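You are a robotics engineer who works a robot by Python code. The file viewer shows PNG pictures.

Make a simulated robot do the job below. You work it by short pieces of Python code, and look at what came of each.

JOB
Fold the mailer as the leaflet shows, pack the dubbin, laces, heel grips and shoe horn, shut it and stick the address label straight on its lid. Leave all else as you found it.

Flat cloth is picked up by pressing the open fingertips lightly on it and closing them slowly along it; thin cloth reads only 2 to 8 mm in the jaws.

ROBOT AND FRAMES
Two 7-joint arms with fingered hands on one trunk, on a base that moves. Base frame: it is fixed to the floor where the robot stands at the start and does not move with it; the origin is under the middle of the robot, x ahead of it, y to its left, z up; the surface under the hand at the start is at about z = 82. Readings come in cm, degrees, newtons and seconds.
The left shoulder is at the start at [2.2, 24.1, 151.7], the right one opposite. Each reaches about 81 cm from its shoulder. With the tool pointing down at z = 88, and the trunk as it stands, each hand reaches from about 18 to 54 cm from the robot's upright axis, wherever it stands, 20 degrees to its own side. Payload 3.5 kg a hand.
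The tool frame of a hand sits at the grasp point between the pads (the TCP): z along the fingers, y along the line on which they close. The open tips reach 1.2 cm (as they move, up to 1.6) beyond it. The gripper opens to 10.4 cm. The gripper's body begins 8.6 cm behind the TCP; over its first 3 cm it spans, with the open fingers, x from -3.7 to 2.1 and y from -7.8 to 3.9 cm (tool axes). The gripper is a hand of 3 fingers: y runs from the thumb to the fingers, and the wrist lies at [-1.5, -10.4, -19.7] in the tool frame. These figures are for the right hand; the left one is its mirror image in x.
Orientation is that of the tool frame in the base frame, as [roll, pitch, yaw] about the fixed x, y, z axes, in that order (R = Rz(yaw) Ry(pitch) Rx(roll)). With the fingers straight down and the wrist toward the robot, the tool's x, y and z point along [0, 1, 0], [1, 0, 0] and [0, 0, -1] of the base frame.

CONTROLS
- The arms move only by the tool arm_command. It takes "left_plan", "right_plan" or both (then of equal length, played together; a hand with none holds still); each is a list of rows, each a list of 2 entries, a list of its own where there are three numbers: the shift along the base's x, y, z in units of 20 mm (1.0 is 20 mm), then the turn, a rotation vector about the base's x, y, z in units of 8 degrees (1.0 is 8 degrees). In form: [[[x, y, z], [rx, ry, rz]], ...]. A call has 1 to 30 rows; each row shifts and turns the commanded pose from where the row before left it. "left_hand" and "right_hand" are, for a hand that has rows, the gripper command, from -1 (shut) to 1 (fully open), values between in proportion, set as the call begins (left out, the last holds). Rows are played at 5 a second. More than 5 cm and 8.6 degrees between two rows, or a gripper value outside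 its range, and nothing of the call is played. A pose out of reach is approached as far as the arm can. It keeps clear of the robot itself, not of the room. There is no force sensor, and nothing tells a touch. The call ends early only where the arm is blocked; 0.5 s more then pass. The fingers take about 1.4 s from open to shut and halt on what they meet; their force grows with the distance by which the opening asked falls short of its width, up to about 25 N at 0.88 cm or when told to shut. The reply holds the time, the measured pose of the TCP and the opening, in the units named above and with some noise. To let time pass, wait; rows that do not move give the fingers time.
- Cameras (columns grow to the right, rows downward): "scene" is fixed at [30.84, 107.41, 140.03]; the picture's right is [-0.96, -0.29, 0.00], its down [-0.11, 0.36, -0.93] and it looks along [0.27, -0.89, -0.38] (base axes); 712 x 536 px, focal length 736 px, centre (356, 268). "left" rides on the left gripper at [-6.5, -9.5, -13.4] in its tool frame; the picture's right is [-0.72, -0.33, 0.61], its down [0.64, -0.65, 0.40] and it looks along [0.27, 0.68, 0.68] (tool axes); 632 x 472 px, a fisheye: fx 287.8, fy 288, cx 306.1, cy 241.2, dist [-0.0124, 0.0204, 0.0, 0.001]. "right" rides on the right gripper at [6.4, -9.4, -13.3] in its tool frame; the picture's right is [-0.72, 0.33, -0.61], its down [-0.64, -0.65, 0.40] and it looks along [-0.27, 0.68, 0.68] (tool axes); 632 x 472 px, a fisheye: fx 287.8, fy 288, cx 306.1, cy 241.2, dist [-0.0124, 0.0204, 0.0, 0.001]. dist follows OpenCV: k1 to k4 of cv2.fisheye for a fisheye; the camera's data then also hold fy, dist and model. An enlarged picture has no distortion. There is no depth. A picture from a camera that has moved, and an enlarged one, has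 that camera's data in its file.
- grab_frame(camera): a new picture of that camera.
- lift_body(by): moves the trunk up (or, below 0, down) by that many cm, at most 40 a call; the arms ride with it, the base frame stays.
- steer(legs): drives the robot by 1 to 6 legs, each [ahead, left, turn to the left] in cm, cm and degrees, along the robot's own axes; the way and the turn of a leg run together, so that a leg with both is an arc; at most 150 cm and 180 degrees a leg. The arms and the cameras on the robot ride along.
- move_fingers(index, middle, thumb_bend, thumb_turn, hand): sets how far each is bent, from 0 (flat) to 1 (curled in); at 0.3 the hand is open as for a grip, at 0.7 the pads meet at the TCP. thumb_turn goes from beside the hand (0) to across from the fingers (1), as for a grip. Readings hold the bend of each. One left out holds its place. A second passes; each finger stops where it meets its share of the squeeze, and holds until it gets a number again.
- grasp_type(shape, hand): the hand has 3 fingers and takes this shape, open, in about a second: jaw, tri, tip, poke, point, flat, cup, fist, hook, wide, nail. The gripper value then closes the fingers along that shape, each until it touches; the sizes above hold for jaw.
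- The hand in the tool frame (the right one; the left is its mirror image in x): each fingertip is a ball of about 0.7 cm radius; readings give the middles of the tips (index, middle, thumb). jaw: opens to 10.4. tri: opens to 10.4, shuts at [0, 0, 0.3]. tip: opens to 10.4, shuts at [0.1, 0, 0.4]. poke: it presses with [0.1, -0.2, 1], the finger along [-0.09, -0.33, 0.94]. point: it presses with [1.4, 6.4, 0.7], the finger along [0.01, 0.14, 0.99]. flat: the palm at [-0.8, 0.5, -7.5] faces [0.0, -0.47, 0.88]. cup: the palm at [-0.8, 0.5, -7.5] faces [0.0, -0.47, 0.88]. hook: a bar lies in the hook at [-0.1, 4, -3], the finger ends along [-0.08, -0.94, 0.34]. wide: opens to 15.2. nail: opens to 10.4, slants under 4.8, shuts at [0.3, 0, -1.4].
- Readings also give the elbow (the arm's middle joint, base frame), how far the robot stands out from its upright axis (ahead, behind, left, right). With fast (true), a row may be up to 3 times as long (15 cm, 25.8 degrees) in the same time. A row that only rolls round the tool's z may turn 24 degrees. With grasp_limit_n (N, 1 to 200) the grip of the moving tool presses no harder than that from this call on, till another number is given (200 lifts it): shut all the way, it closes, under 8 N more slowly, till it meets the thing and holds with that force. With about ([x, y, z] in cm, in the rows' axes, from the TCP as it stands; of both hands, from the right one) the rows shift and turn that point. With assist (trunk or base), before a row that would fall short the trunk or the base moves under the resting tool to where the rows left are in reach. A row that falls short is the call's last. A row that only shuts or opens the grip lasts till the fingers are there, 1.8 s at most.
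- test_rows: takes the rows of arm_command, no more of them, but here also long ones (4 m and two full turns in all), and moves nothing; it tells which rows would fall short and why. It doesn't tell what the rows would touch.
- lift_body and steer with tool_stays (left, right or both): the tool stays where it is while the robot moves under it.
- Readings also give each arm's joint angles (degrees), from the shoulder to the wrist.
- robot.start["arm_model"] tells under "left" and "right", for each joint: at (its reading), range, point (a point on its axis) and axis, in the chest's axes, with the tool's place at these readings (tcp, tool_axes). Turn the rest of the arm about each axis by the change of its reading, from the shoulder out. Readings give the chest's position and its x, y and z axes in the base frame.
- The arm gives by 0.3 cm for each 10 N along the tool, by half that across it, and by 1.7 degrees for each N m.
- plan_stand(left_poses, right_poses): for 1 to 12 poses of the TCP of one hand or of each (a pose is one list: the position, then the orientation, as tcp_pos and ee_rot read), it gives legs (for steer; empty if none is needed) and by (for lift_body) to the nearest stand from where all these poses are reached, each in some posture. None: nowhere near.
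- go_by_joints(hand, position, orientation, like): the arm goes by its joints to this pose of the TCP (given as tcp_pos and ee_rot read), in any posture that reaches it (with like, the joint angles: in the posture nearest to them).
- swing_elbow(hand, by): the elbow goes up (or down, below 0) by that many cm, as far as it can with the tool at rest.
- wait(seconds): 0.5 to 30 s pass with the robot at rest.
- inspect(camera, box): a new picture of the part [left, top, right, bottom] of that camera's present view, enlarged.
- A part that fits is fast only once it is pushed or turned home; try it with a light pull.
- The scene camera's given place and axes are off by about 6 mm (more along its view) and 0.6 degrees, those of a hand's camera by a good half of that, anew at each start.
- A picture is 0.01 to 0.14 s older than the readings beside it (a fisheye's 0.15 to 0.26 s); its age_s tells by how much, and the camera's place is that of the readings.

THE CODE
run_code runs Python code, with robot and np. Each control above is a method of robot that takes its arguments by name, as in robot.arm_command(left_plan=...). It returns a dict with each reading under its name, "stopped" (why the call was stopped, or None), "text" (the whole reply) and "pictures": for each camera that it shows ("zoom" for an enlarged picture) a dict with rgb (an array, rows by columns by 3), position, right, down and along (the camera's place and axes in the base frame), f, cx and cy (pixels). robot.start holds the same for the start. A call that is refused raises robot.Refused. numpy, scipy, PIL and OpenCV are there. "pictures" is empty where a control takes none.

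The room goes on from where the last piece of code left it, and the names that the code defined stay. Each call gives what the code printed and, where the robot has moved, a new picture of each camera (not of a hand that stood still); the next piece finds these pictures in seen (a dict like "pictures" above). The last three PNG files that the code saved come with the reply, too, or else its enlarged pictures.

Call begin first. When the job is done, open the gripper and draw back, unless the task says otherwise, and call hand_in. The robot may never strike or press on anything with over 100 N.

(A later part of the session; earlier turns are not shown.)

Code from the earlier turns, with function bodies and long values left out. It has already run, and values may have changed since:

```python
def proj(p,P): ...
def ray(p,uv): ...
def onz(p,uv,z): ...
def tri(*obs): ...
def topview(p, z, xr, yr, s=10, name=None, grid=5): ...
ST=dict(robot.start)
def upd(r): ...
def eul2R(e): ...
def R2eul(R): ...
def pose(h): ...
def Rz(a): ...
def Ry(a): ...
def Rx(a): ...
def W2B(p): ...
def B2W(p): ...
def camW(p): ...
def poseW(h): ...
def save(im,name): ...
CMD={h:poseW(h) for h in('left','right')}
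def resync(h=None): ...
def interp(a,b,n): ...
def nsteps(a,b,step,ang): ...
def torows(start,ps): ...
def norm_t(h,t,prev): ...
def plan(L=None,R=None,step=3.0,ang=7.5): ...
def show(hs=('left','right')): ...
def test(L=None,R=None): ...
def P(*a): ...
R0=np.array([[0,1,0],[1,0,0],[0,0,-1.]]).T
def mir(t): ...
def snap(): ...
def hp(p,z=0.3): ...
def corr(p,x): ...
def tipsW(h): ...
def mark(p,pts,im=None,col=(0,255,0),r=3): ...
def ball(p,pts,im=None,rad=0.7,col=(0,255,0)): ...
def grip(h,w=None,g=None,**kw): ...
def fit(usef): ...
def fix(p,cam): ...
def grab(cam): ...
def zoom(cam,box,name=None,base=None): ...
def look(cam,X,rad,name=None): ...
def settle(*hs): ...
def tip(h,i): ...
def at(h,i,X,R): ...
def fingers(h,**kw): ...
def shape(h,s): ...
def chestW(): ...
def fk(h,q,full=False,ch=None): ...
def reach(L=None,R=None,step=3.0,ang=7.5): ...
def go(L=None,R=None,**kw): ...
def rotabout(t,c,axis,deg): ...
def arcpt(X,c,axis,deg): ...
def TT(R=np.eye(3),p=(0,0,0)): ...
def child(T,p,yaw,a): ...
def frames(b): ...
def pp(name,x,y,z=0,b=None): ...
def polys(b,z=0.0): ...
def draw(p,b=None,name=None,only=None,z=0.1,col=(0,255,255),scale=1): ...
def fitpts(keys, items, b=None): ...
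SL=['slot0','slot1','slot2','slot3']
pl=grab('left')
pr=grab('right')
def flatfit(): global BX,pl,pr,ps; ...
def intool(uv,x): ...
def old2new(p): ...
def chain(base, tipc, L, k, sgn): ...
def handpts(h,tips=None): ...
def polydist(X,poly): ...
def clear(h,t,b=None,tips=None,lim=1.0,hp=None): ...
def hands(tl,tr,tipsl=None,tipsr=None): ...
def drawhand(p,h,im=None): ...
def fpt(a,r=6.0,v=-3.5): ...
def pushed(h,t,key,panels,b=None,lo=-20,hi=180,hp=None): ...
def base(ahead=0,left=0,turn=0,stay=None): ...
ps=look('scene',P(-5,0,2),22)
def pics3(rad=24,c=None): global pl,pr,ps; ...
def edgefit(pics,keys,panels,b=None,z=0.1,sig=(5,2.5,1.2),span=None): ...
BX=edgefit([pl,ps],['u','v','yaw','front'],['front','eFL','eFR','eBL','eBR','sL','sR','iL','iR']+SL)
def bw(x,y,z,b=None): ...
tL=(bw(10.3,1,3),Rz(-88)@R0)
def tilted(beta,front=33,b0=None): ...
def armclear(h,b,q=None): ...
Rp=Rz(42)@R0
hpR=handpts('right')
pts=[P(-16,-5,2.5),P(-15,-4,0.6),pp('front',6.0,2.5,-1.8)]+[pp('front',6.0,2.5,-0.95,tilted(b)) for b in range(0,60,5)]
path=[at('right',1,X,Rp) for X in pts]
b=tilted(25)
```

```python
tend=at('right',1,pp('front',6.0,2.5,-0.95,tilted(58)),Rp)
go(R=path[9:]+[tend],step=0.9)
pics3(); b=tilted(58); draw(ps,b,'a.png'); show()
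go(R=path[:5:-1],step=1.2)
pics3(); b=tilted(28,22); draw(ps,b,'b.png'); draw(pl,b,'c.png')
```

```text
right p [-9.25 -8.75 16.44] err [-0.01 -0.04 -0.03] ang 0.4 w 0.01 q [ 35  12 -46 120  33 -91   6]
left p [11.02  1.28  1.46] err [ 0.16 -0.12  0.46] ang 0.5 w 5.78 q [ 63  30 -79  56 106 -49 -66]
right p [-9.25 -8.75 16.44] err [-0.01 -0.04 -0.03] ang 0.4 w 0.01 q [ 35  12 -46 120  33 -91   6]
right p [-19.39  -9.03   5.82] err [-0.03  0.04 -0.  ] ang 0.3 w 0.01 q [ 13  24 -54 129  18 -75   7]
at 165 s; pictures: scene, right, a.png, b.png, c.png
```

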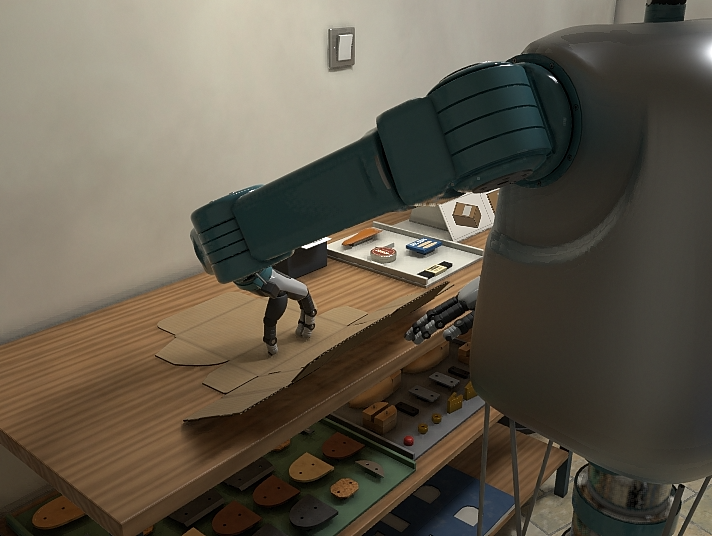

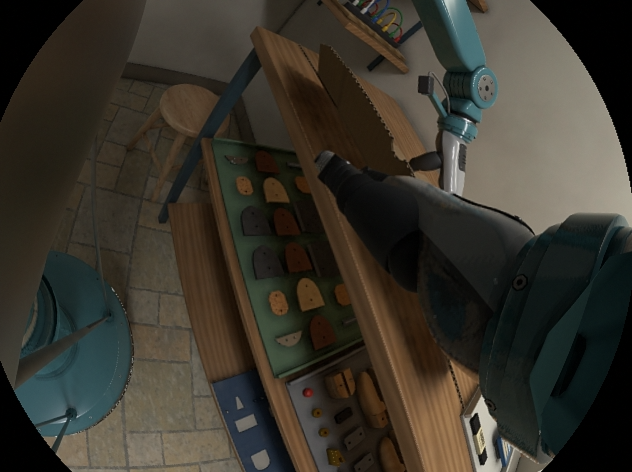

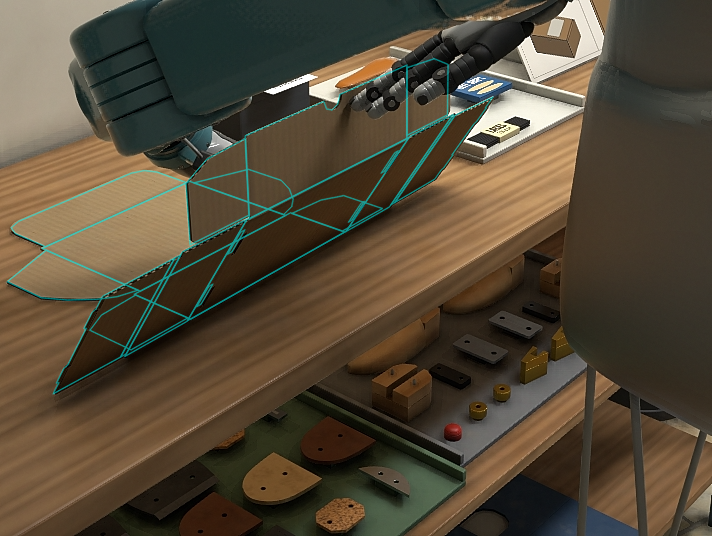

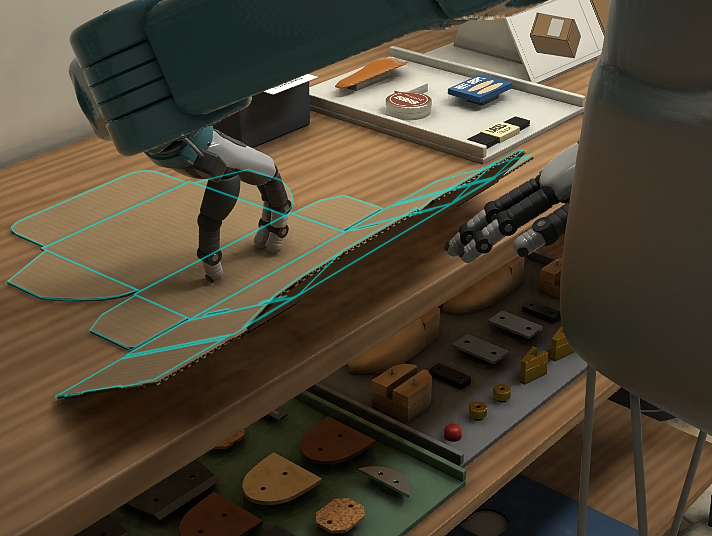

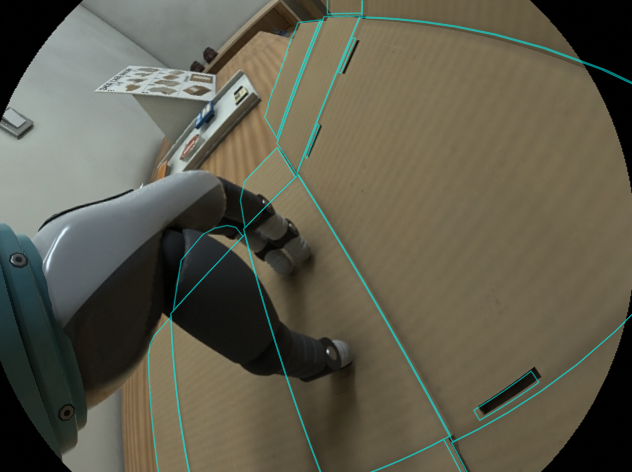

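```python
go(R=[CMD['right'][0]+P(-3,-8,0),(P(-18,-34,8),Rz(42)@R0),P(-12,-34,20)])
go(L=[CMD['left'][0]+P(0,0,2),CMD['left'][0]+P(-2,3,12)],step=1.0)
go(L=(P(0,22,20),Rz(-70)@R0))
pics3(26,P(5,0,4)); save(ps['rgb'],'a.png')
```

```text
right p [-12.   -33.86  20.09] err [-0.    0.14  0.09] ang 0.3 w 0.01 q [ 37  61 -32 121  79 -69 -14]
left p [ 8.93  4.24 13.17] err [ 0.06 -0.16  0.17] ang 0.4 w 6.01 q [ 73  46 -81  83 102 -54 -47]
left p [-0.04 22.07 20.1 ] err [-0.04  0.07  0.1 ] ang 0.3 w 6.04 q [ 72  88 -78 117 105 -48 -36]
at 174 s; pictures: scene, right, left, a.png
```

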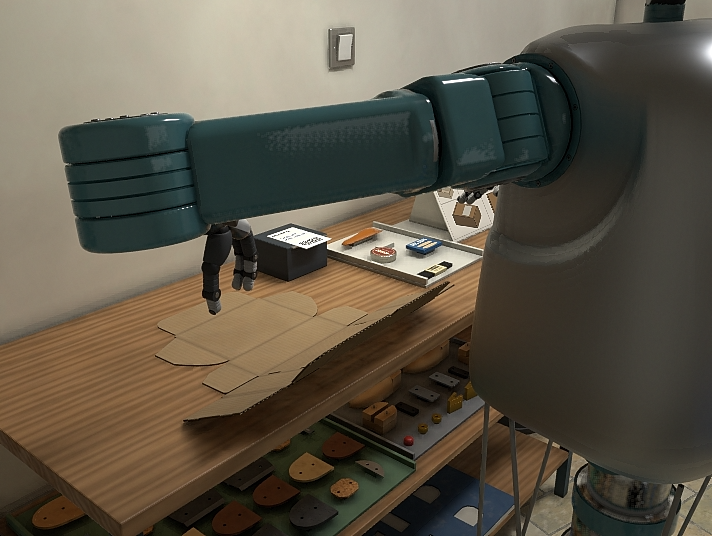

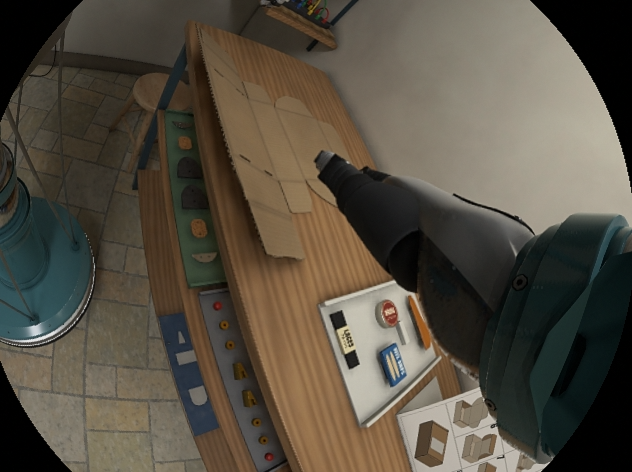

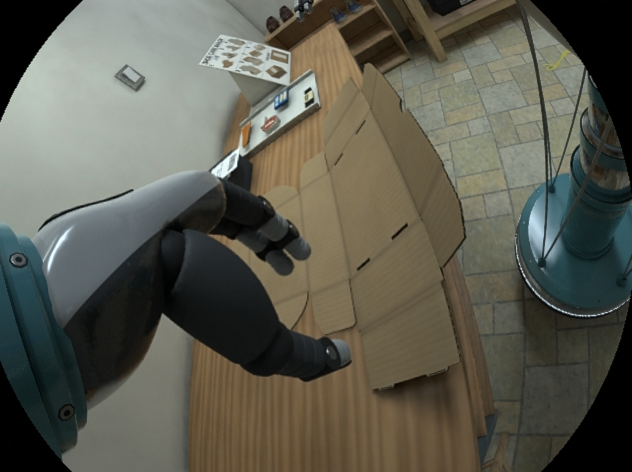

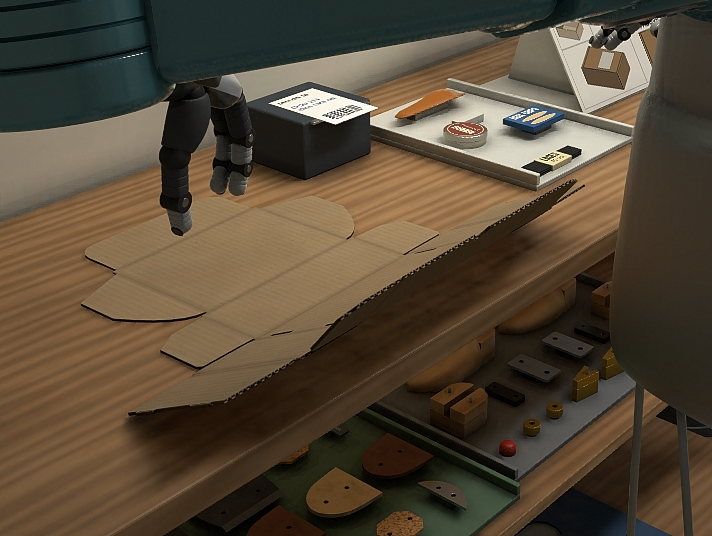

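```python
ps=grab('scene'); c,C=chestW(); print(c)
for uv in[(470,380),(485,250),(505,165),(480,402),(640,480)]:
    d=ray(ps,uv); t=((c-ps['position'])[:2]@d[:2])/(d[:2]@d[:2]); X=ps['position']+t*d; print(uv,X,(X-c)@C)
shape('left','flat'); fingers('left',thumb_turn=1.0,thumb_bend=1.0); upd(robot.wait(seconds=1)); print(ST['left_fingertips'],ST['left_bend'])
base(0,0,-18,'both'); base(0,9,0,'both'); show()
```

```text
[-43.28  -1.54  45.73]
(470, 380) [-27.59   7.41  11.17] [ 15.53  12.66 -33.46]
(485, 250) [-28.12   6.93  28.52] [ 13.79  12.06 -16.19]
(505, 165) [-29.31   5.93  38.6 ] [12.12 10.79 -6.2 ]
(480, 402) [-28.69   6.44   7.95] [ 14.97  11.44 -36.73]
(640, 480) [-46.96  -2.49  -0.28] [  0.27  -1.86 -46.13]
left [[-1.18, 9.48, -2.37], [1.1, 10.38, -1.69], [-4.59, 5.33, -4.54]] [0.01, 0.02, 0.34, 0.18]
left [[-1.09, 9.31, -2.06], [1.09, 10.63, -1.93], [-4.03, 4.09, -4.54]] [0.01, 0.0, 1.0, 0.21]
[[-1.09, 9.31, -2.06], [1.09, 10.63, -1.93], [-3.73, 4.07, -4.66]] [0.01, 0.0, 1.0, 0.05]
robot [-45.96  -0.86] -32.699999999999996
robot [-40.95   6.45] -32.8
left p [-0.07 21.87 19.97] err [0. 0. 0.] ang 0.0 w 5.01 q [ 63 117 -84 143  90 -29 -16]
right p [-12.05 -33.99  19.97] err [0. 0. 0.] ang 0.0 w 0.01 q [ 51  44 -40 102  83 -80 -34]
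at 183 s; pictures: scene, left
```

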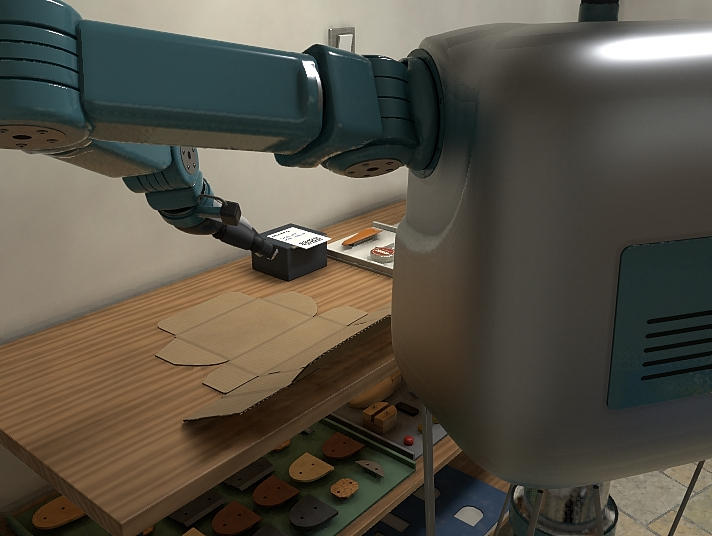

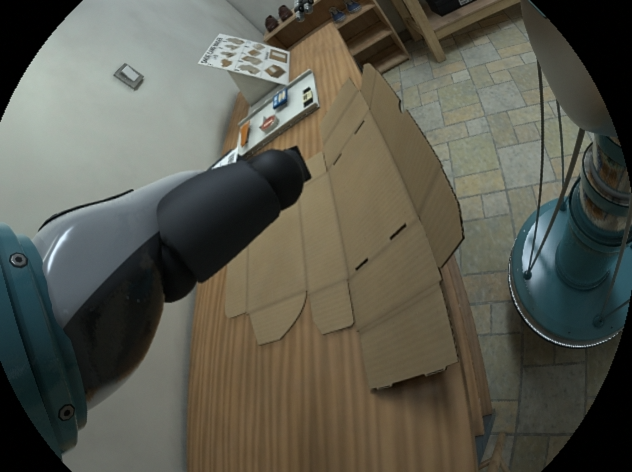

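```python
go(L=(P(12,30,15),Rz(-90)@Ry(-8)@R0))
for h in('left','right'):
    shape(h,'point'); upd(robot.wait(seconds=0.8)); fingers(h,index=0.0,middle=0.0); upd(robot.wait(seconds=1.0)); print(ST[h+'_fingertips'],ST[h+'_bend'])
hpR=handpts('right'); hpL=handpts('left')
Rh=Rz(68)@R0
for be in(27,15,0):
    b=tilted(be,22); b['back']=25; t=at('right',1,pp('base',0.3,-3,0.85,b),Rh); print(be,t[0],clear('right',t,b,hp=hpR,lim=2))
for a in(100,117,122):
    b=dict(BX,back=a,lid=9,front=22); print(a,clear('right',t,b,hp=hpR,lim=3))
print(reach(R=[at('right',1,P(1,-3,14),Rh),t]))
```

```text
left p [12.12 30.07 15.05] err [0.12 0.07 0.05] ang 0.3 w 5.03 q [  80  101 -103   94  144  -54  -94]
left [[-1.42, 6.59, -0.14], [0.97, -0.81, -5.5], [-1.78, 3.2, -2.81]] [0.26, 0.98, 1.0, 0.64]
left [[-1.09, 9.15, -1.86], [0.95, 0.58, -2.64], [-1.82, 3.08, -2.68]] [0.02, 0.8, 0.99, 0.87]
[[-1.08, 9.56, -2.45], [1.01, 4.06, -0.74], [-1.82, 3.08, -2.68]] [0.0, 0.48, 1.0, 0.67]
right [[1.39, 6.43, -0.12], [-1.03, -0.83, -5.23], [1.91, 3.32, -2.71]] [0.27, 0.96, 0.99, 0.59]
right [[1.05, 9.58, -2.39], [-0.99, 0.53, -2.25], [1.74, 2.98, -2.66]] [0.0, 0.79, 0.98, 0.87]
[[1.2, 9.61, -2.47], [-0.98, 4.33, -0.64], [1.74, 2.98, -2.66]] [0.0, 0.46, 1.0, 0.64]
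27 [-0.38 -6.56  3.42] {'base': ('t2', -0.0), 'front': ('t2', 1.8)}
15 [-1.06 -6.58  2.14] {'base': ('m3', -0.0)}
0 [-1.52 -6.6   0.39] {'base': ('m3', -0.0), 'table': ('m3', 0.3)}
100 {'base': ('m3', -0.0), 'dR': ('wrist', 2.3), 'table': ('m3', 0.3)}
117 {'base': ('m3', -0.0), 'back': ('m1', 2.2), 'lid': ('wrist', -0.8), 'tuck': ('wrist', 0.3), 'dR': ('wrist', -3.3), 'table': ('m3', 0.3)}
122 {'base': ('m3', -0.0), 'back': ('m1', 1.6), 'lid': ('palm', -1.1), 'tuck': ('wrist', 0.3), 'dR': ('wrist', -3.5), 'table': ('m3', 0.3)}
every row is in reach
right fingertips at the last pose, as now bent (base frame): [[65.7, 12.1, 84.9], [63.6, 6.8, 83.0], [60.7, 7.9, 85.0]]
at 193 s; pictures: scene, right, left
```

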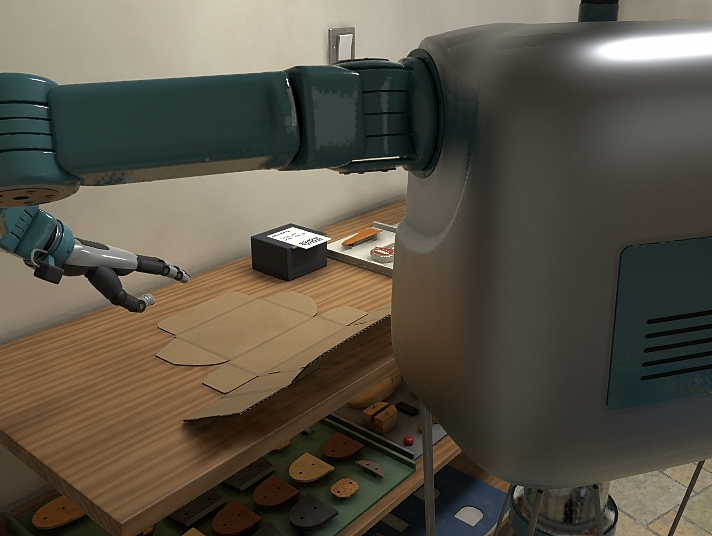

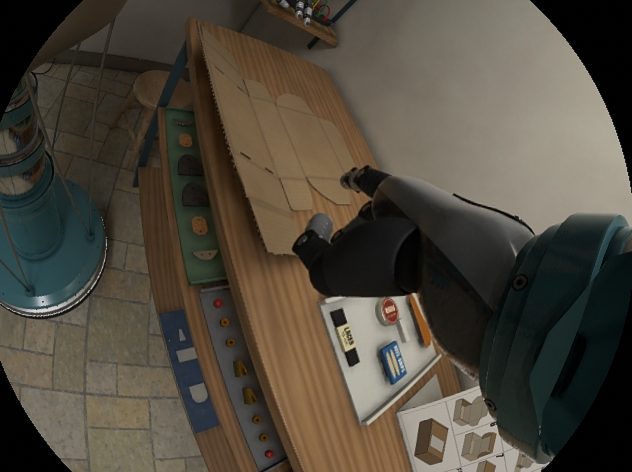

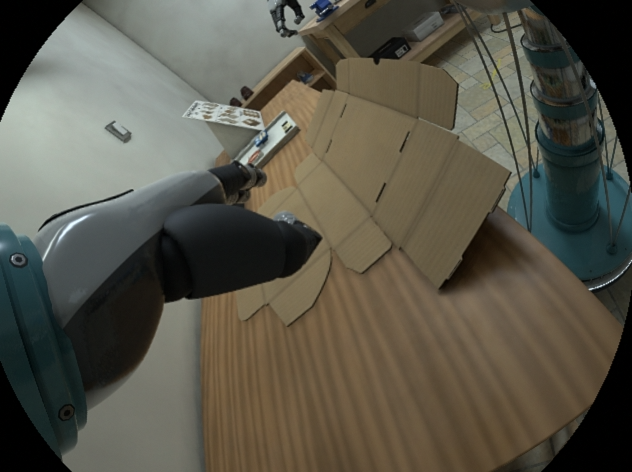

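```python
def fwait(*hs):
    for i in range(8):
        a=[np.array(ST[h+'_fingertips']) for h in hs]; upd(robot.wait(seconds=0.6))
        if max(abs(np.array(ST[h+'_fingertips'])-x).max() for h,x in zip(hs,a))<0.1: break
    for h in hs: print(h,ST[h+'_fingertips'],ST[h+'_bend'])
fwait('left','right')
hpR=handpts('right'); hpL=handpts('left')
for Rh in(Rz(68)@R0,Rz(55)@R0):
    for be in(27,15,0):
        b=tilted(be,22); b['back']=25; t=at('right',1,pp('base',0.3,-5,0.8,b),Rh); print(be,t[0],clear('right',t,b,hp=hpR,lim=1))
    for a in(117,122):
        b=dict(BX,back=a,lid=9,front=22); print(a,clear('right',t,b,hp=hpR,lim=2))
def lidpush(a,r=3.5,v=8.0,lid=9,b0=None):
    b=dict(b0 or BX,back=a,lid=lid); k=np.clip((a-25)/50,0,1)
    R=Rz(-92-18*k)@Ry(-10)@R0; X=pp('lid',r,v,-0.9,b); t=at('left',1,X,R)
    n=frames(b)['lid'][:3,2]; d=min(((hpL[1]@R.T+t[0]-X)@-n-hpL[2])[[i for i,s in enumerate(hpL[0]) if s in('i3','m3')]])
    return (t[0]+n*(d+0.75),R),b
for a in(15,25,40,60,80,100,117):
    t,b=lidpush(a); print(a,t[0],clear('left',t,b,hp=hpL,lim=0.8))
```

```text
left [[-1.08, 9.56, -2.45], [0.89, 10.58, -2.02], [-1.82, 3.08, -2.68]] [0.0, 0.0, 1.0, 0.61]
right [[1.2, 9.61, -2.47], [-1.05, 10.58, -1.96], [1.86, 3.03, -2.69]] [0.0, 0.0, 1.0, 0.62]
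27 [ -2.74 -14.32   2.05] {'base': ('i3', -0.7), 'eFR': ('t1', -1.1), 'sR': ('t2', -1.2)}
15 [ -3.41 -14.35   0.77] {'base': ('t3', -0.9), 'front': ('t3', 0.6), 'eFR': ('t2', -0.1), 'sR': ('t2', -1.1)}
0 [ -3.85 -14.36  -0.98] {'base': ('m3', -0.1), 'eFR': ('t2', 1.0), 'sR': ('t3', 0.7), 'table': ('m3', 0.3)}
117 {'base': ('m3', -0.1), 'front': ('t3', 1.3), 'eFR': ('t2', 1.0), 'dR': ('wrist', 1.9), 'sR': ('t3', 0.7), 'table': ('m3', 0.3)}
122 {'base': ('m3', -0.1), 'front': ('t3', 1.3), 'eFR': ('t2', 1.0), 'dR': ('wrist', 1.0), 'sR': ('t3', 0.7), 'table': ('m3', 0.3)}
27 [ -4.73 -12.97   2.05] {'base': ('i3', -0.7), 'front': ('t2', 0.8), 'eFR': ('t1', -1.6), 'sR': ('t2', 0.5)}
15 [ -5.4  -13.     0.77] {'base': ('t3', -0.7), 'front': ('t3', -0.7), 'eFR': ('t2', -1.1), 'sR': ('t2', -0.5)}
0 [ -5.84 -13.01  -0.98] {'base': ('m3', -0.1), 'front': ('t2', 0.3), 'eFR': ('t2', 0.3), 'sR': ('t2', 0.8), 'table': ('m3', 0.3)}
117 {'base': ('m3', -0.1), 'front': ('t2', 0.3), 'eFR': ('t2', 0.3), 'sR': ('t2', 0.8), 'table': ('m3', 0.3)}
122 {'base': ('m3', -0.1), 'front': ('t2', 0.3), 'eFR': ('t2', 0.3), 'sR': ('t2', 0.8), 'table': ('m3', 0.3)}
15 [18.4  18.78 -3.16] {'lid': ('i2', -0.1), 'dL': ('m1', -1.1), 'table': ('t2', -1.0)}
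25 [18.23 18.78 -1.3 ] {'lid': ('i2', -0.0), 'dL': ('m1', -0.9), 'table': ('t2', 0.8)}
40 [18.13 18.74  1.59] {'lid': ('i2', 0.0), 'dL': ('i1', -1.1)}
60 [16.54 18.51  4.94] {'lid': ('i3', 0.1), 'dL': ('i1', -0.1)}
80 [13.7  18.18  6.95] {'lid': ('i3', 0.0), 'dL': ('i3', 0.1)}
100 [ 9.7  18.04  7.49] {'lid': ('i3', 0.0), 'dL': ('i3', 0.1)}
117 [ 6.26 17.92  6.74] {'lid': ('i3', -0.0), 'dL': ('i3', 0.1)}
at 196 s; pictures: scene
```

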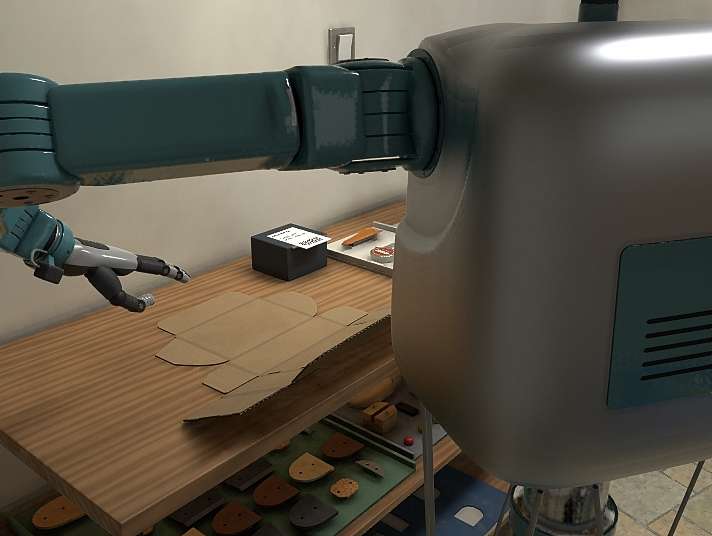

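```python
Rh1=Rz(75)@Ry(12)@R0; Rh=Rz(66)@Ry(2)@R0
go(R=[at('right',1,P(-1,-14,18),Rh1),at('right',1,P(1.8,-5,7),Rh1)])
go(R=[at('right',1,P(1.2,-5,3),Rh1),at('right',1,P(0.9,-5,1.3),Rh)],step=0.8,ang=4)
for z in(0.9,0.5,0.1):
    go(R=at('right',1,P(0.9,-5,z),Rh),quiet=True); print(z,tipsW('right')[:,2],poseW('right')[0]-CMD['right'][0],ST['right_fingertips'])
BX.update(back=23,front=22)
BX=edgefit(pics3(24,P(5,0,4)),['u','v','yaw','back','front'],['front','eFL','eBL','sL','iL','lid','dL','tuck']+SL)
draw(ps,name='a.png'); draw(pl,name='b.png')
```

```text
right p [ -1.92 -14.89   7.23] err [ 0.08  0.23 -0.05] ang 0.4 w 5.09 q [ 58   4 -64  69  68 -80 -54]
right p [ -4.31 -14.32  -0.29] err [ 0.08 -0.03 -0.  ] ang 0.3 w 5.09 q [ 45  10 -61  70  68 -65 -57]
0.9 [1.47 0.9  1.92] [-0.06 -0.02  0.03] [[1.2, 9.61, -2.47], [-1.11, 10.66, -1.93], [1.68, 3.1, -2.69]]
0.5 [1.15 0.8  1.54] [-0.01 -0.03 -0.01] [[1.2, 9.61, -2.47], [-0.99, 10.88, -2.16], [1.68, 3.1, -2.69]]
0.1 [0.85 0.74 1.19] [0.15 0.28 0.19] [[1.22, 9.74, -2.56], [-1.08, 11.03, -2.48], [1.81, 3.04, -2.75]]
{'u': 0.55, 'v': 0.26, 'yaw': 2.24, 'back': 26.5, 'front': 23.62} -0.314
at 204 s; pictures: scene, right, a.png, b.png
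```

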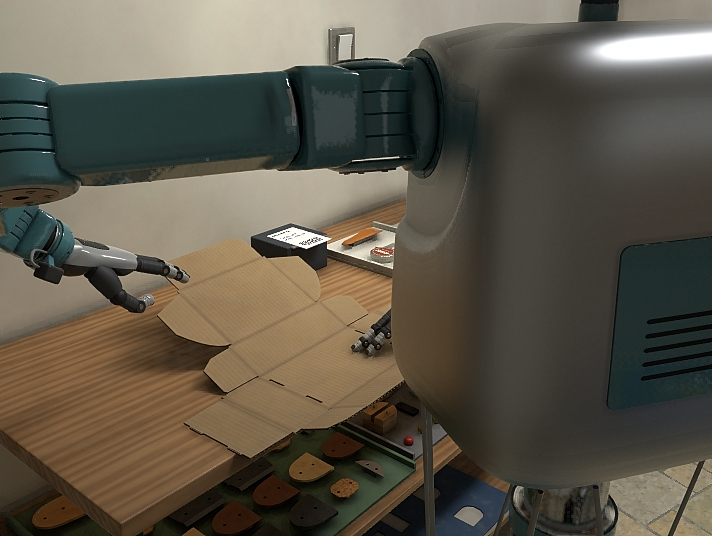

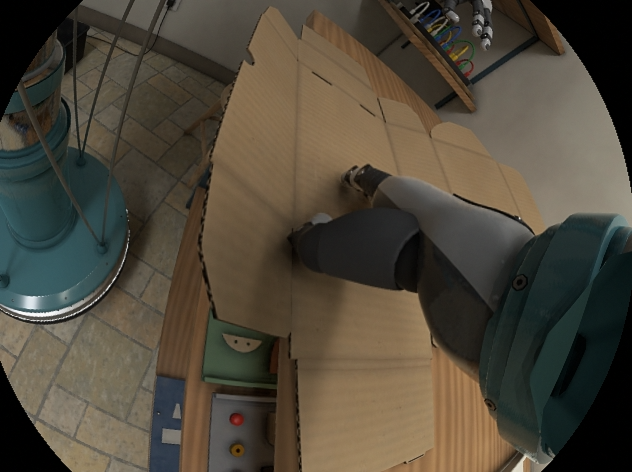

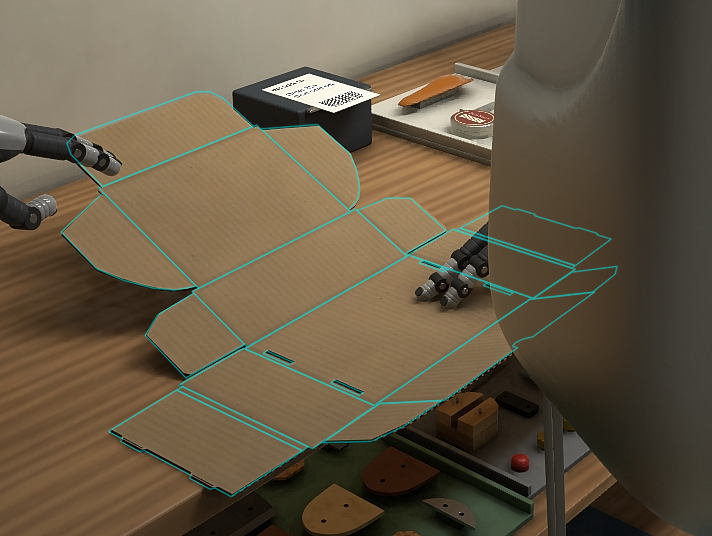

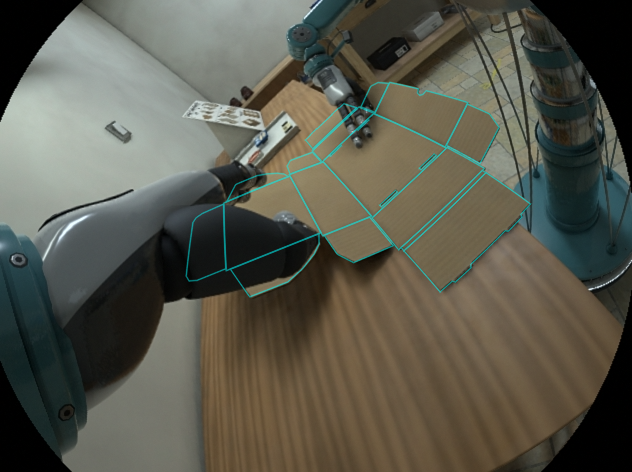

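```python
TR0=np.array([[1.2,9.61,-2.47],[-1.05,10.58,-1.96],[1.86,3.03,-2.69]])
t25,b=lidpush(27,v=7.0)
print(reach(L=[(t25[0]+P(-1,14,4),t25[1]),(t25[0]+P(0,10,0),t25[1]),t25]))
go(L=[(t25[0]+P(-1,14,4),t25[1]),(t25[0]+P(0,10,0.1),t25[1])]); settle('left')
go(L=t25,step=1.2)
Rh=Rz(50)@Ry(3)@R0
def atT(T,X,R): return (np.asarray(X,float)-R@T,R)
th=atT(TR0[1],P(1.5,4.5,0.0),Rh)
for a in(27,117,122): print(clear('right',th,dict(BX,back=a,lid=9),tips=TR0,lim=2))
print(reach(R=[CMD['right'][0]+P(0,0,2.5),(th[0]+P(0,0,2.5),Rh),th]))
go(R=[CMD['right'][0]+P(0,0,2.5),(th[0]+P(0,0,2.5),Rh)],step=2); go(R=th,step=0.7); print(tipsW('right'))
pics3(24,P(5,0,4)); draw(ps,b,name='a.png')
```

```text
every row is in reach
left fingertips at the last pose, as now bent (base frame): [[82.7, 12.0, 85.3], [84.1, 10.1, 85.0], [84.8, 18.1, 84.4]]
left p [18.24 28.2  -0.83] err [ 0.03  0.13 -0.02] ang 0.2 w 5.1 q [  41   65  -75   45  157  -63 -120]
left p [18.21 28.24 -0.69] err [-0.01  0.17  0.12] ang 0.3 w 5.1 q [  38   65  -71   46  154  -63 -118]
left p [18.12 17.96 -0.88] err [-0.09 -0.11  0.03] ang 0.2 w 5.18 q [  41   61  -68   59  142  -50 -103]
{'base': ('m3', -0.7), 'front': ('t2', -0.1), 'table': ('m3', -0.7)}
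{'base': ('m3', -0.7), 'front': ('t2', -0.1), 'tuck': ('wrist', 1.7), 'table': ('m3', -0.7)}
{'base': ('m3', -0.7), 'front': ('t2', -0.1), 'lid': ('wrist', 0.6), 'tuck': ('wrist', -0.5), 'dR': ('wrist', 1.0), 'table': ('m3', -0.7)}
every row is in reach
right fingertips at the last pose, as now bent (base frame): [[65.0, 15.1, 82.4], [66.9, 13.7, 82.0], [58.9, 12.6, 83.1]]
right p [-5.95 -2.98  0.99] err [ 0.21  0.01 -0.11] ang 0.3 w 5.09 q [ 38   4 -67  86  42 -63 -18]
right p [-5.93 -2.86 -1.22] err [0.24 0.13 0.18] ang 0.9 w 5.08 q [ 36   4 -68  82  42 -59 -21]
[[-0.51  5.38  0.97]
 [ 2.01  4.78  0.75]
 [-5.14  0.72  1.4 ]]
at 213 s; pictures: scene, right, left, a.png
```

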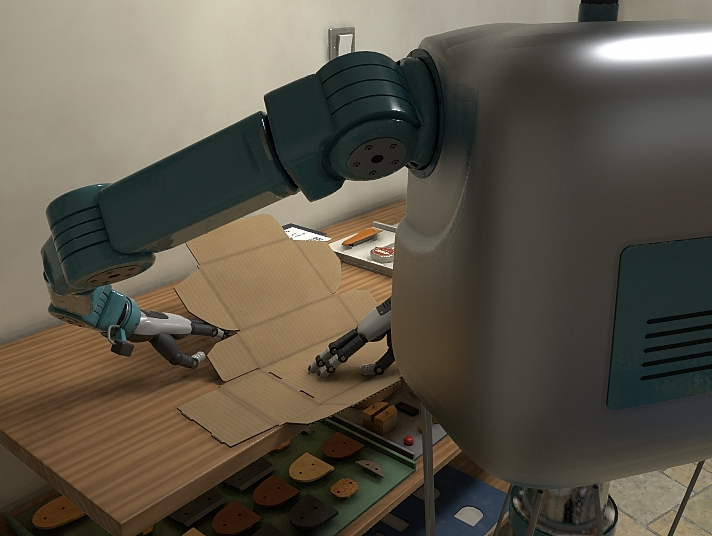

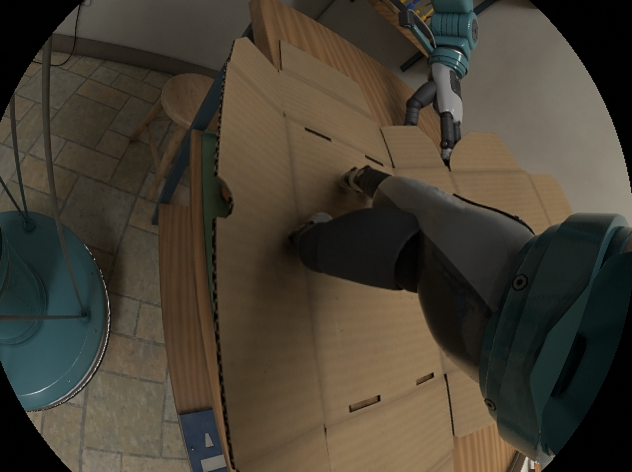

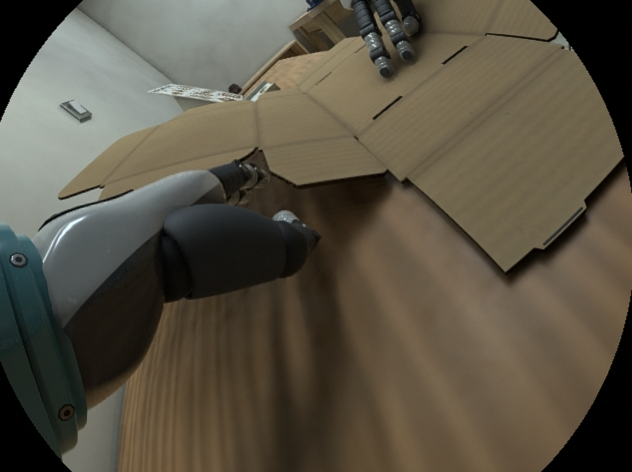

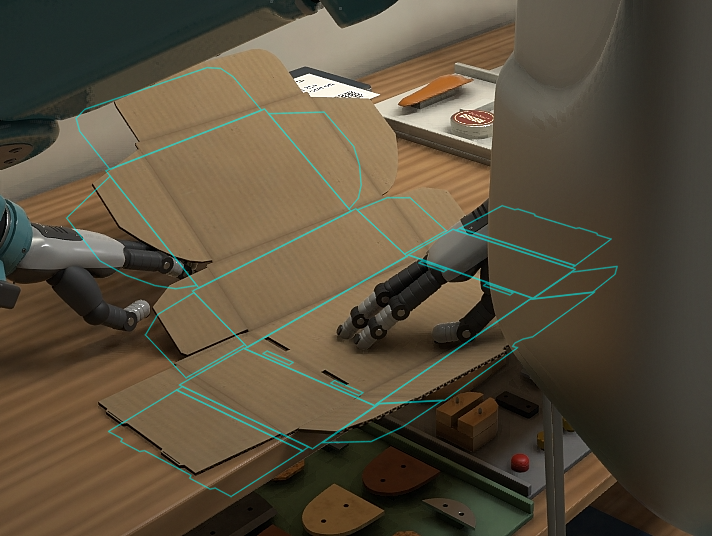

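```python
b=dict(BX,u=0.8,v=-0.8,yaw=-5,back=36,lid=6,dL=12)
b=edgefit([pl,pr,ps],['u','v','yaw'],['sL','iL']+SL,b,sig=(10,5,2.5,1.2),span=2.5)
b=edgefit([pl,pr,ps],['u','v','yaw','back','lid','dL','front'],['sL','iL','eBL','eBR','lid','dL','dR','tuck','front']+SL,b)
BX=b; draw(ps,name='a.png'); draw(pl,name='b.png'); draw(pr,name='c.png')
```

```text
{'u': 0.94, 'v': -0.69, 'yaw': -5.48} -0.325
{'u': 0.96, 'v': -0.62, 'yaw': -5.15, 'back': 39.79, 'lid': -3.23, 'dL': 3.04, 'front': 22.39} -0.25
at 213 s; pictures: a.png, b.png, c.png
```

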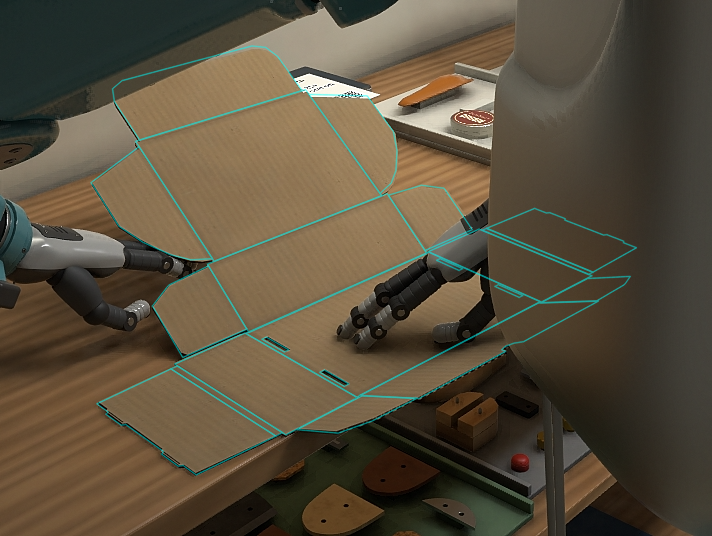

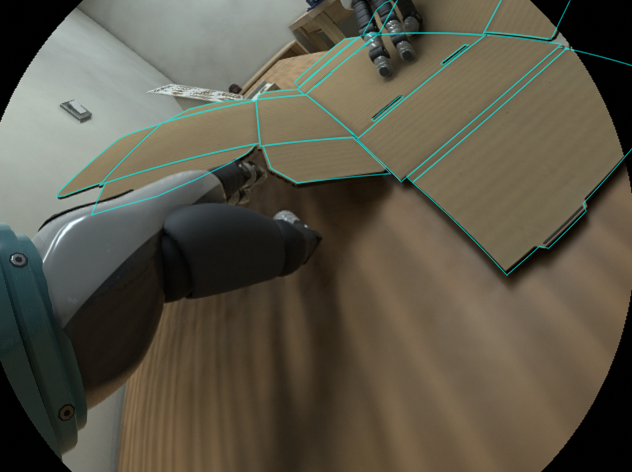

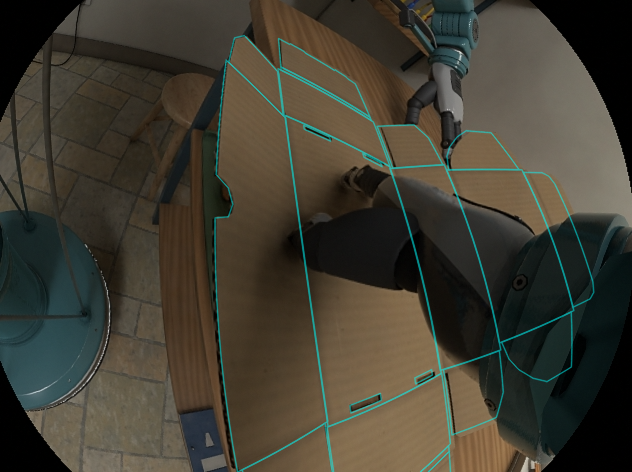

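```python
BX.update(lid=0,dL=0)
for a in(110,114,118): print(clear('right',poseW('right'),dict(BX,back=a,lid=8),lim=2))
def lidpush(a,r=4.0,v=7.5,lid=8,b0=None):
    b=dict(b0 or BX,back=a,lid=lid); k=np.clip((a-35)/50,0,1)
    R=Rz(-92-23*k)@Ry(-10)@R0; X=pp('lid',r,v,-0.9,b); t=at('left',1,X,R)
    n=frames(b)['lid'][:3,2]; d=min(((hpL[1]@R.T+t[0]-X)@-n-hpL[2])[[i for i,s in enumerate(hpL[0]) if s in('i3','m3')]])
    return (t[0]+n*(d+0.75),R),b
path=[lidpush(a)[0] for a in range(40,120,5)]
print(reach(L=path))
go(L=path[:9],step=0.8,ang=4)
b=dict(BX,back=80,lid=8)
b=edgefit(pics3(24,P(5,0,10)),['u','v','yaw','back','lid'],['sL','iL','eBL','eBR','lid','dR','tuck']+SL,b)
draw(ps,b,name='a.png'); draw(pr,b,name='b.png')
```

```text
{'base': ('m3', -0.3), 'front': ('t2', 0.2), 'table': ('m3', 0.0)}
{'base': ('m3', -0.3), 'front': ('t2', 0.2), 'table': ('m3', 0.0)}
{'base': ('m3', -0.3), 'front': ('t2', 0.2), 'lid': ('wrist', 1.6), 'tuck': ('wrist', 0.9), 'dR': ('wrist', 1.7), 'table': ('m3', 0.0)}
every row is in reach
left fingertips at the last pose, as now bent (base frame): [[70.7, 16.4, 93.1], [71.0, 13.7, 93.3], [74.6, 21.0, 92.8]]
left p [15.57 15.49  7.6 ] err [-0.06 -0.04  0.14] ang 0.2 w 4.99 q [ 51  66 -68  70 132 -66 -98]
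{'u': -0.06, 'v': -1.08, 'yaw': -5.91, 'back': 79.7, 'lid': 7.89} -0.257
at 218 s; pictures: scene, left, a.png, b.png
```

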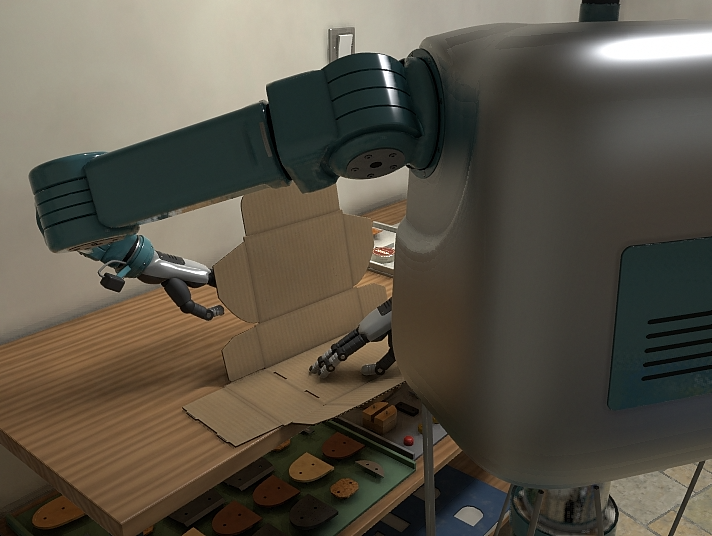

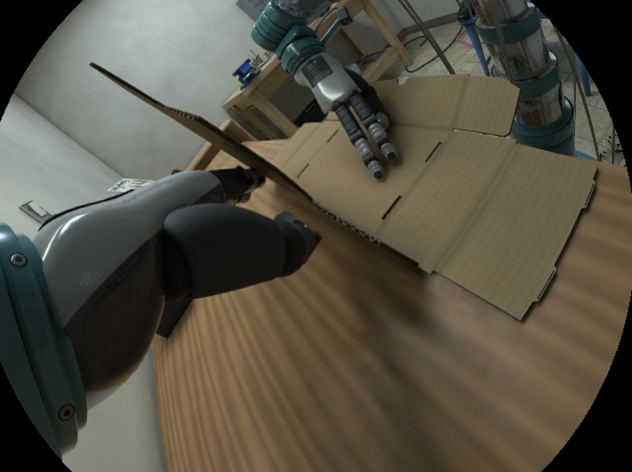

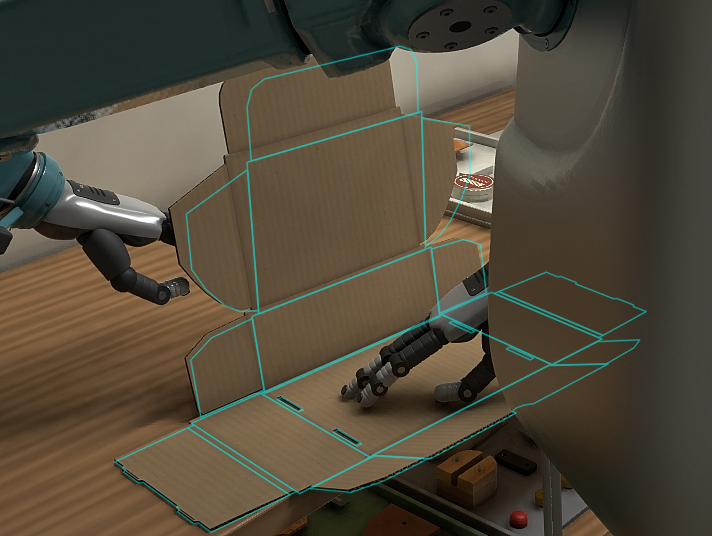

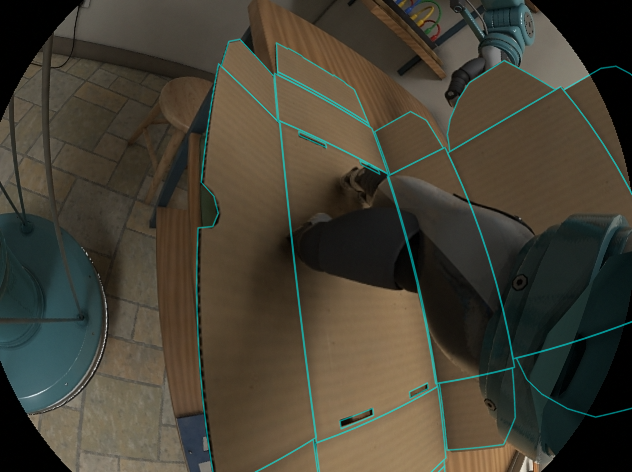

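```python
show(); print(tipsW('right'),ST['right_fingertips'],ST['left_fingertips'])
go(R=CMD['right'][0]+P(0,0,-0.5),step=0.5); print(tipsW('right'),ST['right_fingertips'])
b.update(back=77,lid=3)
b=edgefit(pics3(24,P(5,0,10)),['u','v','yaw','back','lid','pitch'],['sL','iL','eBL','eBR','lid','dR','dL','tuck']+SL,b)
draw(ps,b,name='a.png'); draw(pr,b,name='b.png'); draw(pl,b,name='c.png')
```

```text
left p [15.57 15.49  7.6 ] err [-0.06 -0.04  0.14] ang 0.2 w 4.99 q [ 51  66 -68  70 132 -66 -98]
right p [-6.08 -2.63 -1.03] err [0.09 0.36 0.37] ang 1.7 w 5.08 q [ 36   4 -68  83  43 -58 -21]
[[-0.67  5.52  1.21]
 [ 1.68  4.9   0.77]
 [-5.34  0.93  1.64]] [[1.1, 9.67, -2.46], [-1.1, 10.71, -2.04], [1.72, 3.14, -2.74]] [[-0.71, 9.5, -2.25], [1.03, 10.56, -1.96], [-1.82, 3.08, -2.68]]
right p [-5.96 -2.73 -1.41] err [0.2  0.27 0.49] ang 2.2 w 5.06 q [ 36   4 -68  82  43 -57 -22]
[[-0.69  5.44  1.  ]
 [ 1.76  4.88  0.72]
 [-5.24  0.82  1.28]] [[1.21, 9.61, -2.55], [-1.03, 10.76, -2.28], [1.72, 3.14, -2.74]]
{'u': 0.54, 'v': -1.16, 'yaw': -4.92, 'back': 83.72, 'lid': 2.7, 'pitch': 0.06} -0.295
at 219 s; pictures: scene, right, left, a.png, b.png, c.png
```

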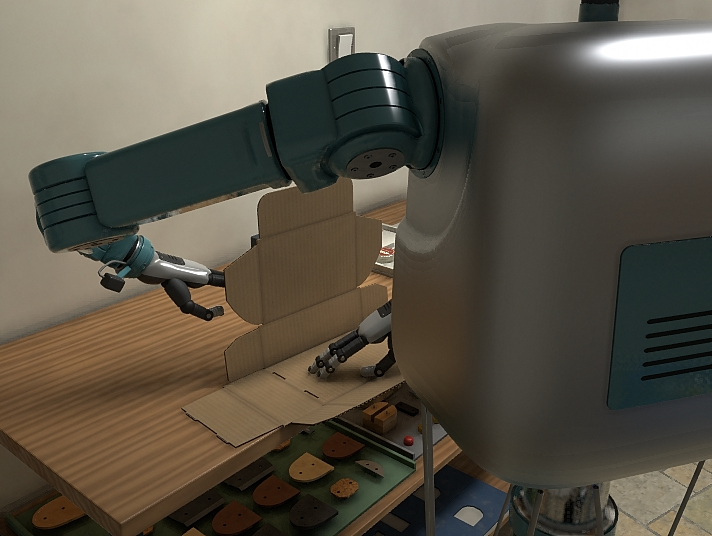

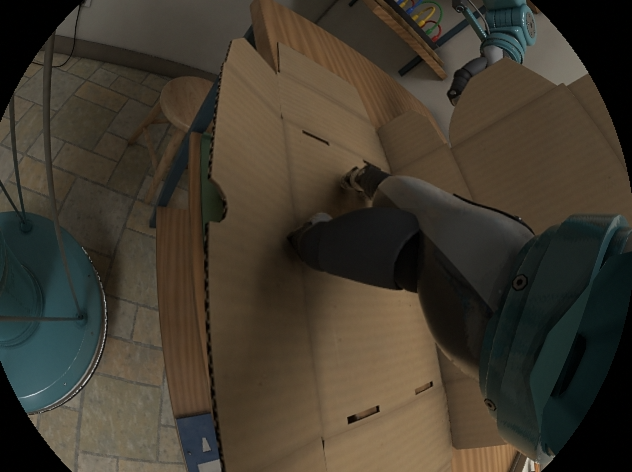

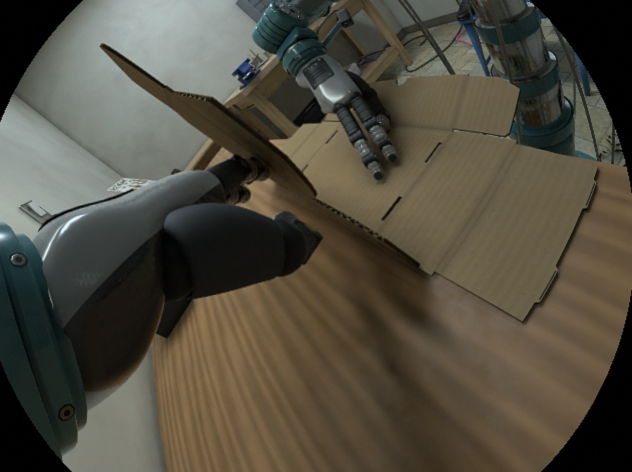

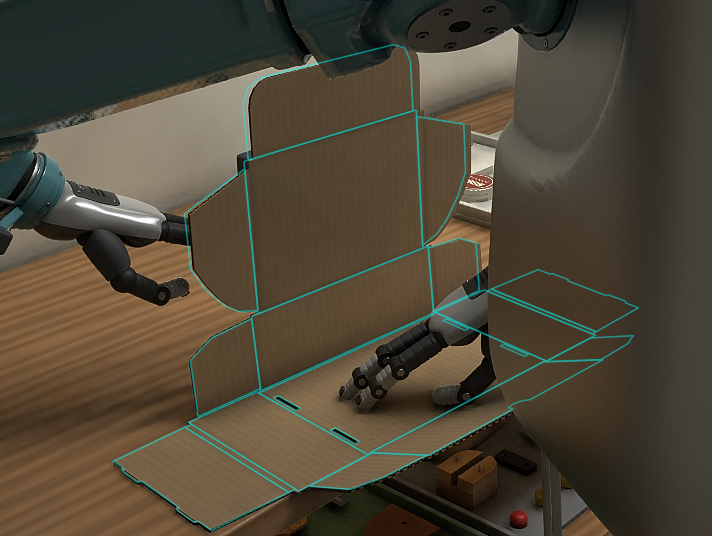

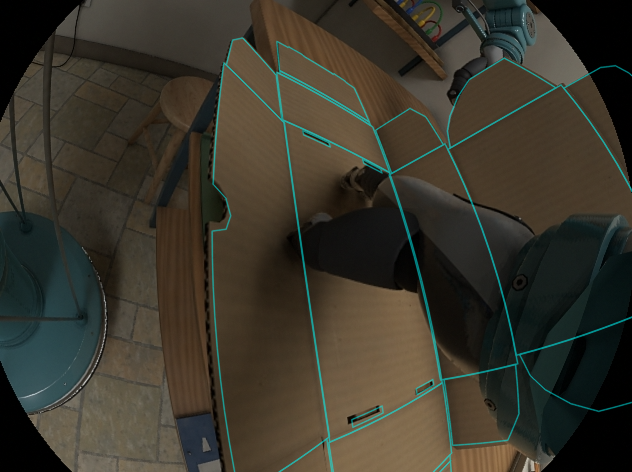

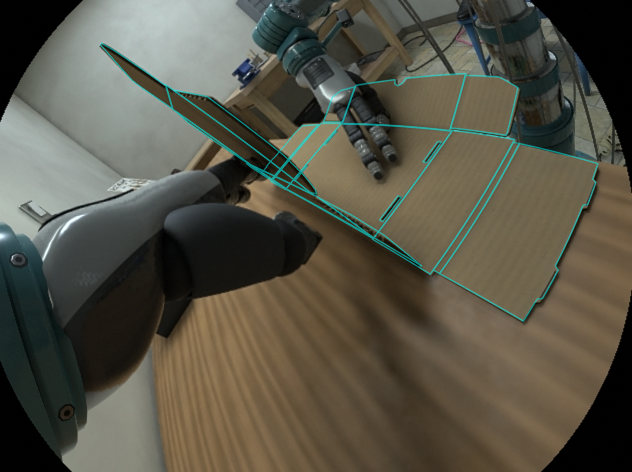

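```python
BX=dict(b,pitch=0,lid=0)
for a in(110,114,118): print(clear('right',poseW('right'),dict(BX,back=a,lid=4),lim=2))
path=[lidpush(a,lid=5)[0] for a in(87,92,97,102,106,110,114)]
go(L=path,step=0.8,ang=4)
KB=['sL','iL','eBL','eBR','lid','dR','dL','tuck']+SL
b=edgefit(pics3(24,P(0,0,10)),['u','v','yaw','back','lid'],KB,dict(BX,back=113,lid=4)); draw(ps,b,name='a.png'); show()
go(L=[lidpush(a,lid=0)[0] for a in(105,95,85,75)],step=1.0,ang=4)
b=edgefit(pics3(24,P(0,0,10)),['u','v','yaw','back','lid'],KB,dict(b,back=86,lid=0)); draw(ps,b,name='b.png'); draw(pl,b,name='c.png')
```

```text
{'base': ('m3', -0.3), 'front': ('t2', 0.2), 'table': ('m3', 0.0)}
{'base': ('m3', -0.3), 'front': ('t2', 0.2), 'table': ('m3', 0.0)}
{'base': ('m3', -0.3), 'front': ('t2', 0.2), 'table': ('m3', 0.0)}
left p [ 8.49 15.52  7.83] err [-0.16 -0.03  0.32] ang 0.5 w 5.23 q [ 44  75 -68  91 132 -55 -95]
{'u': 0.34, 'v': -1.05, 'yaw': -5.36, 'back': 112.24, 'lid': 1.44} -0.175
left p [ 8.49 15.52  7.83] err [-0.16 -0.03  0.32] ang 0.5 w 5.23 q [ 44  75 -68  91 132 -55 -95]
right p [-5.91 -2.56 -1.29] err [0.25 0.44 0.61] ang 2.6 w 5.3 q [ 36   4 -68  82  43 -57 -22]
left p [16.28 15.1   6.6 ] err [-0.13  0.06  0.11] ang 0.2 w 5.09 q [ 50  64 -68  68 132 -64 -99]
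{'u': 0.38, 'v': -1.0, 'yaw': -5.39, 'back': 76.07, 'lid': 0.62} -0.349
at 225 s; pictures: scene, left, a.png, b.png, c.png
```

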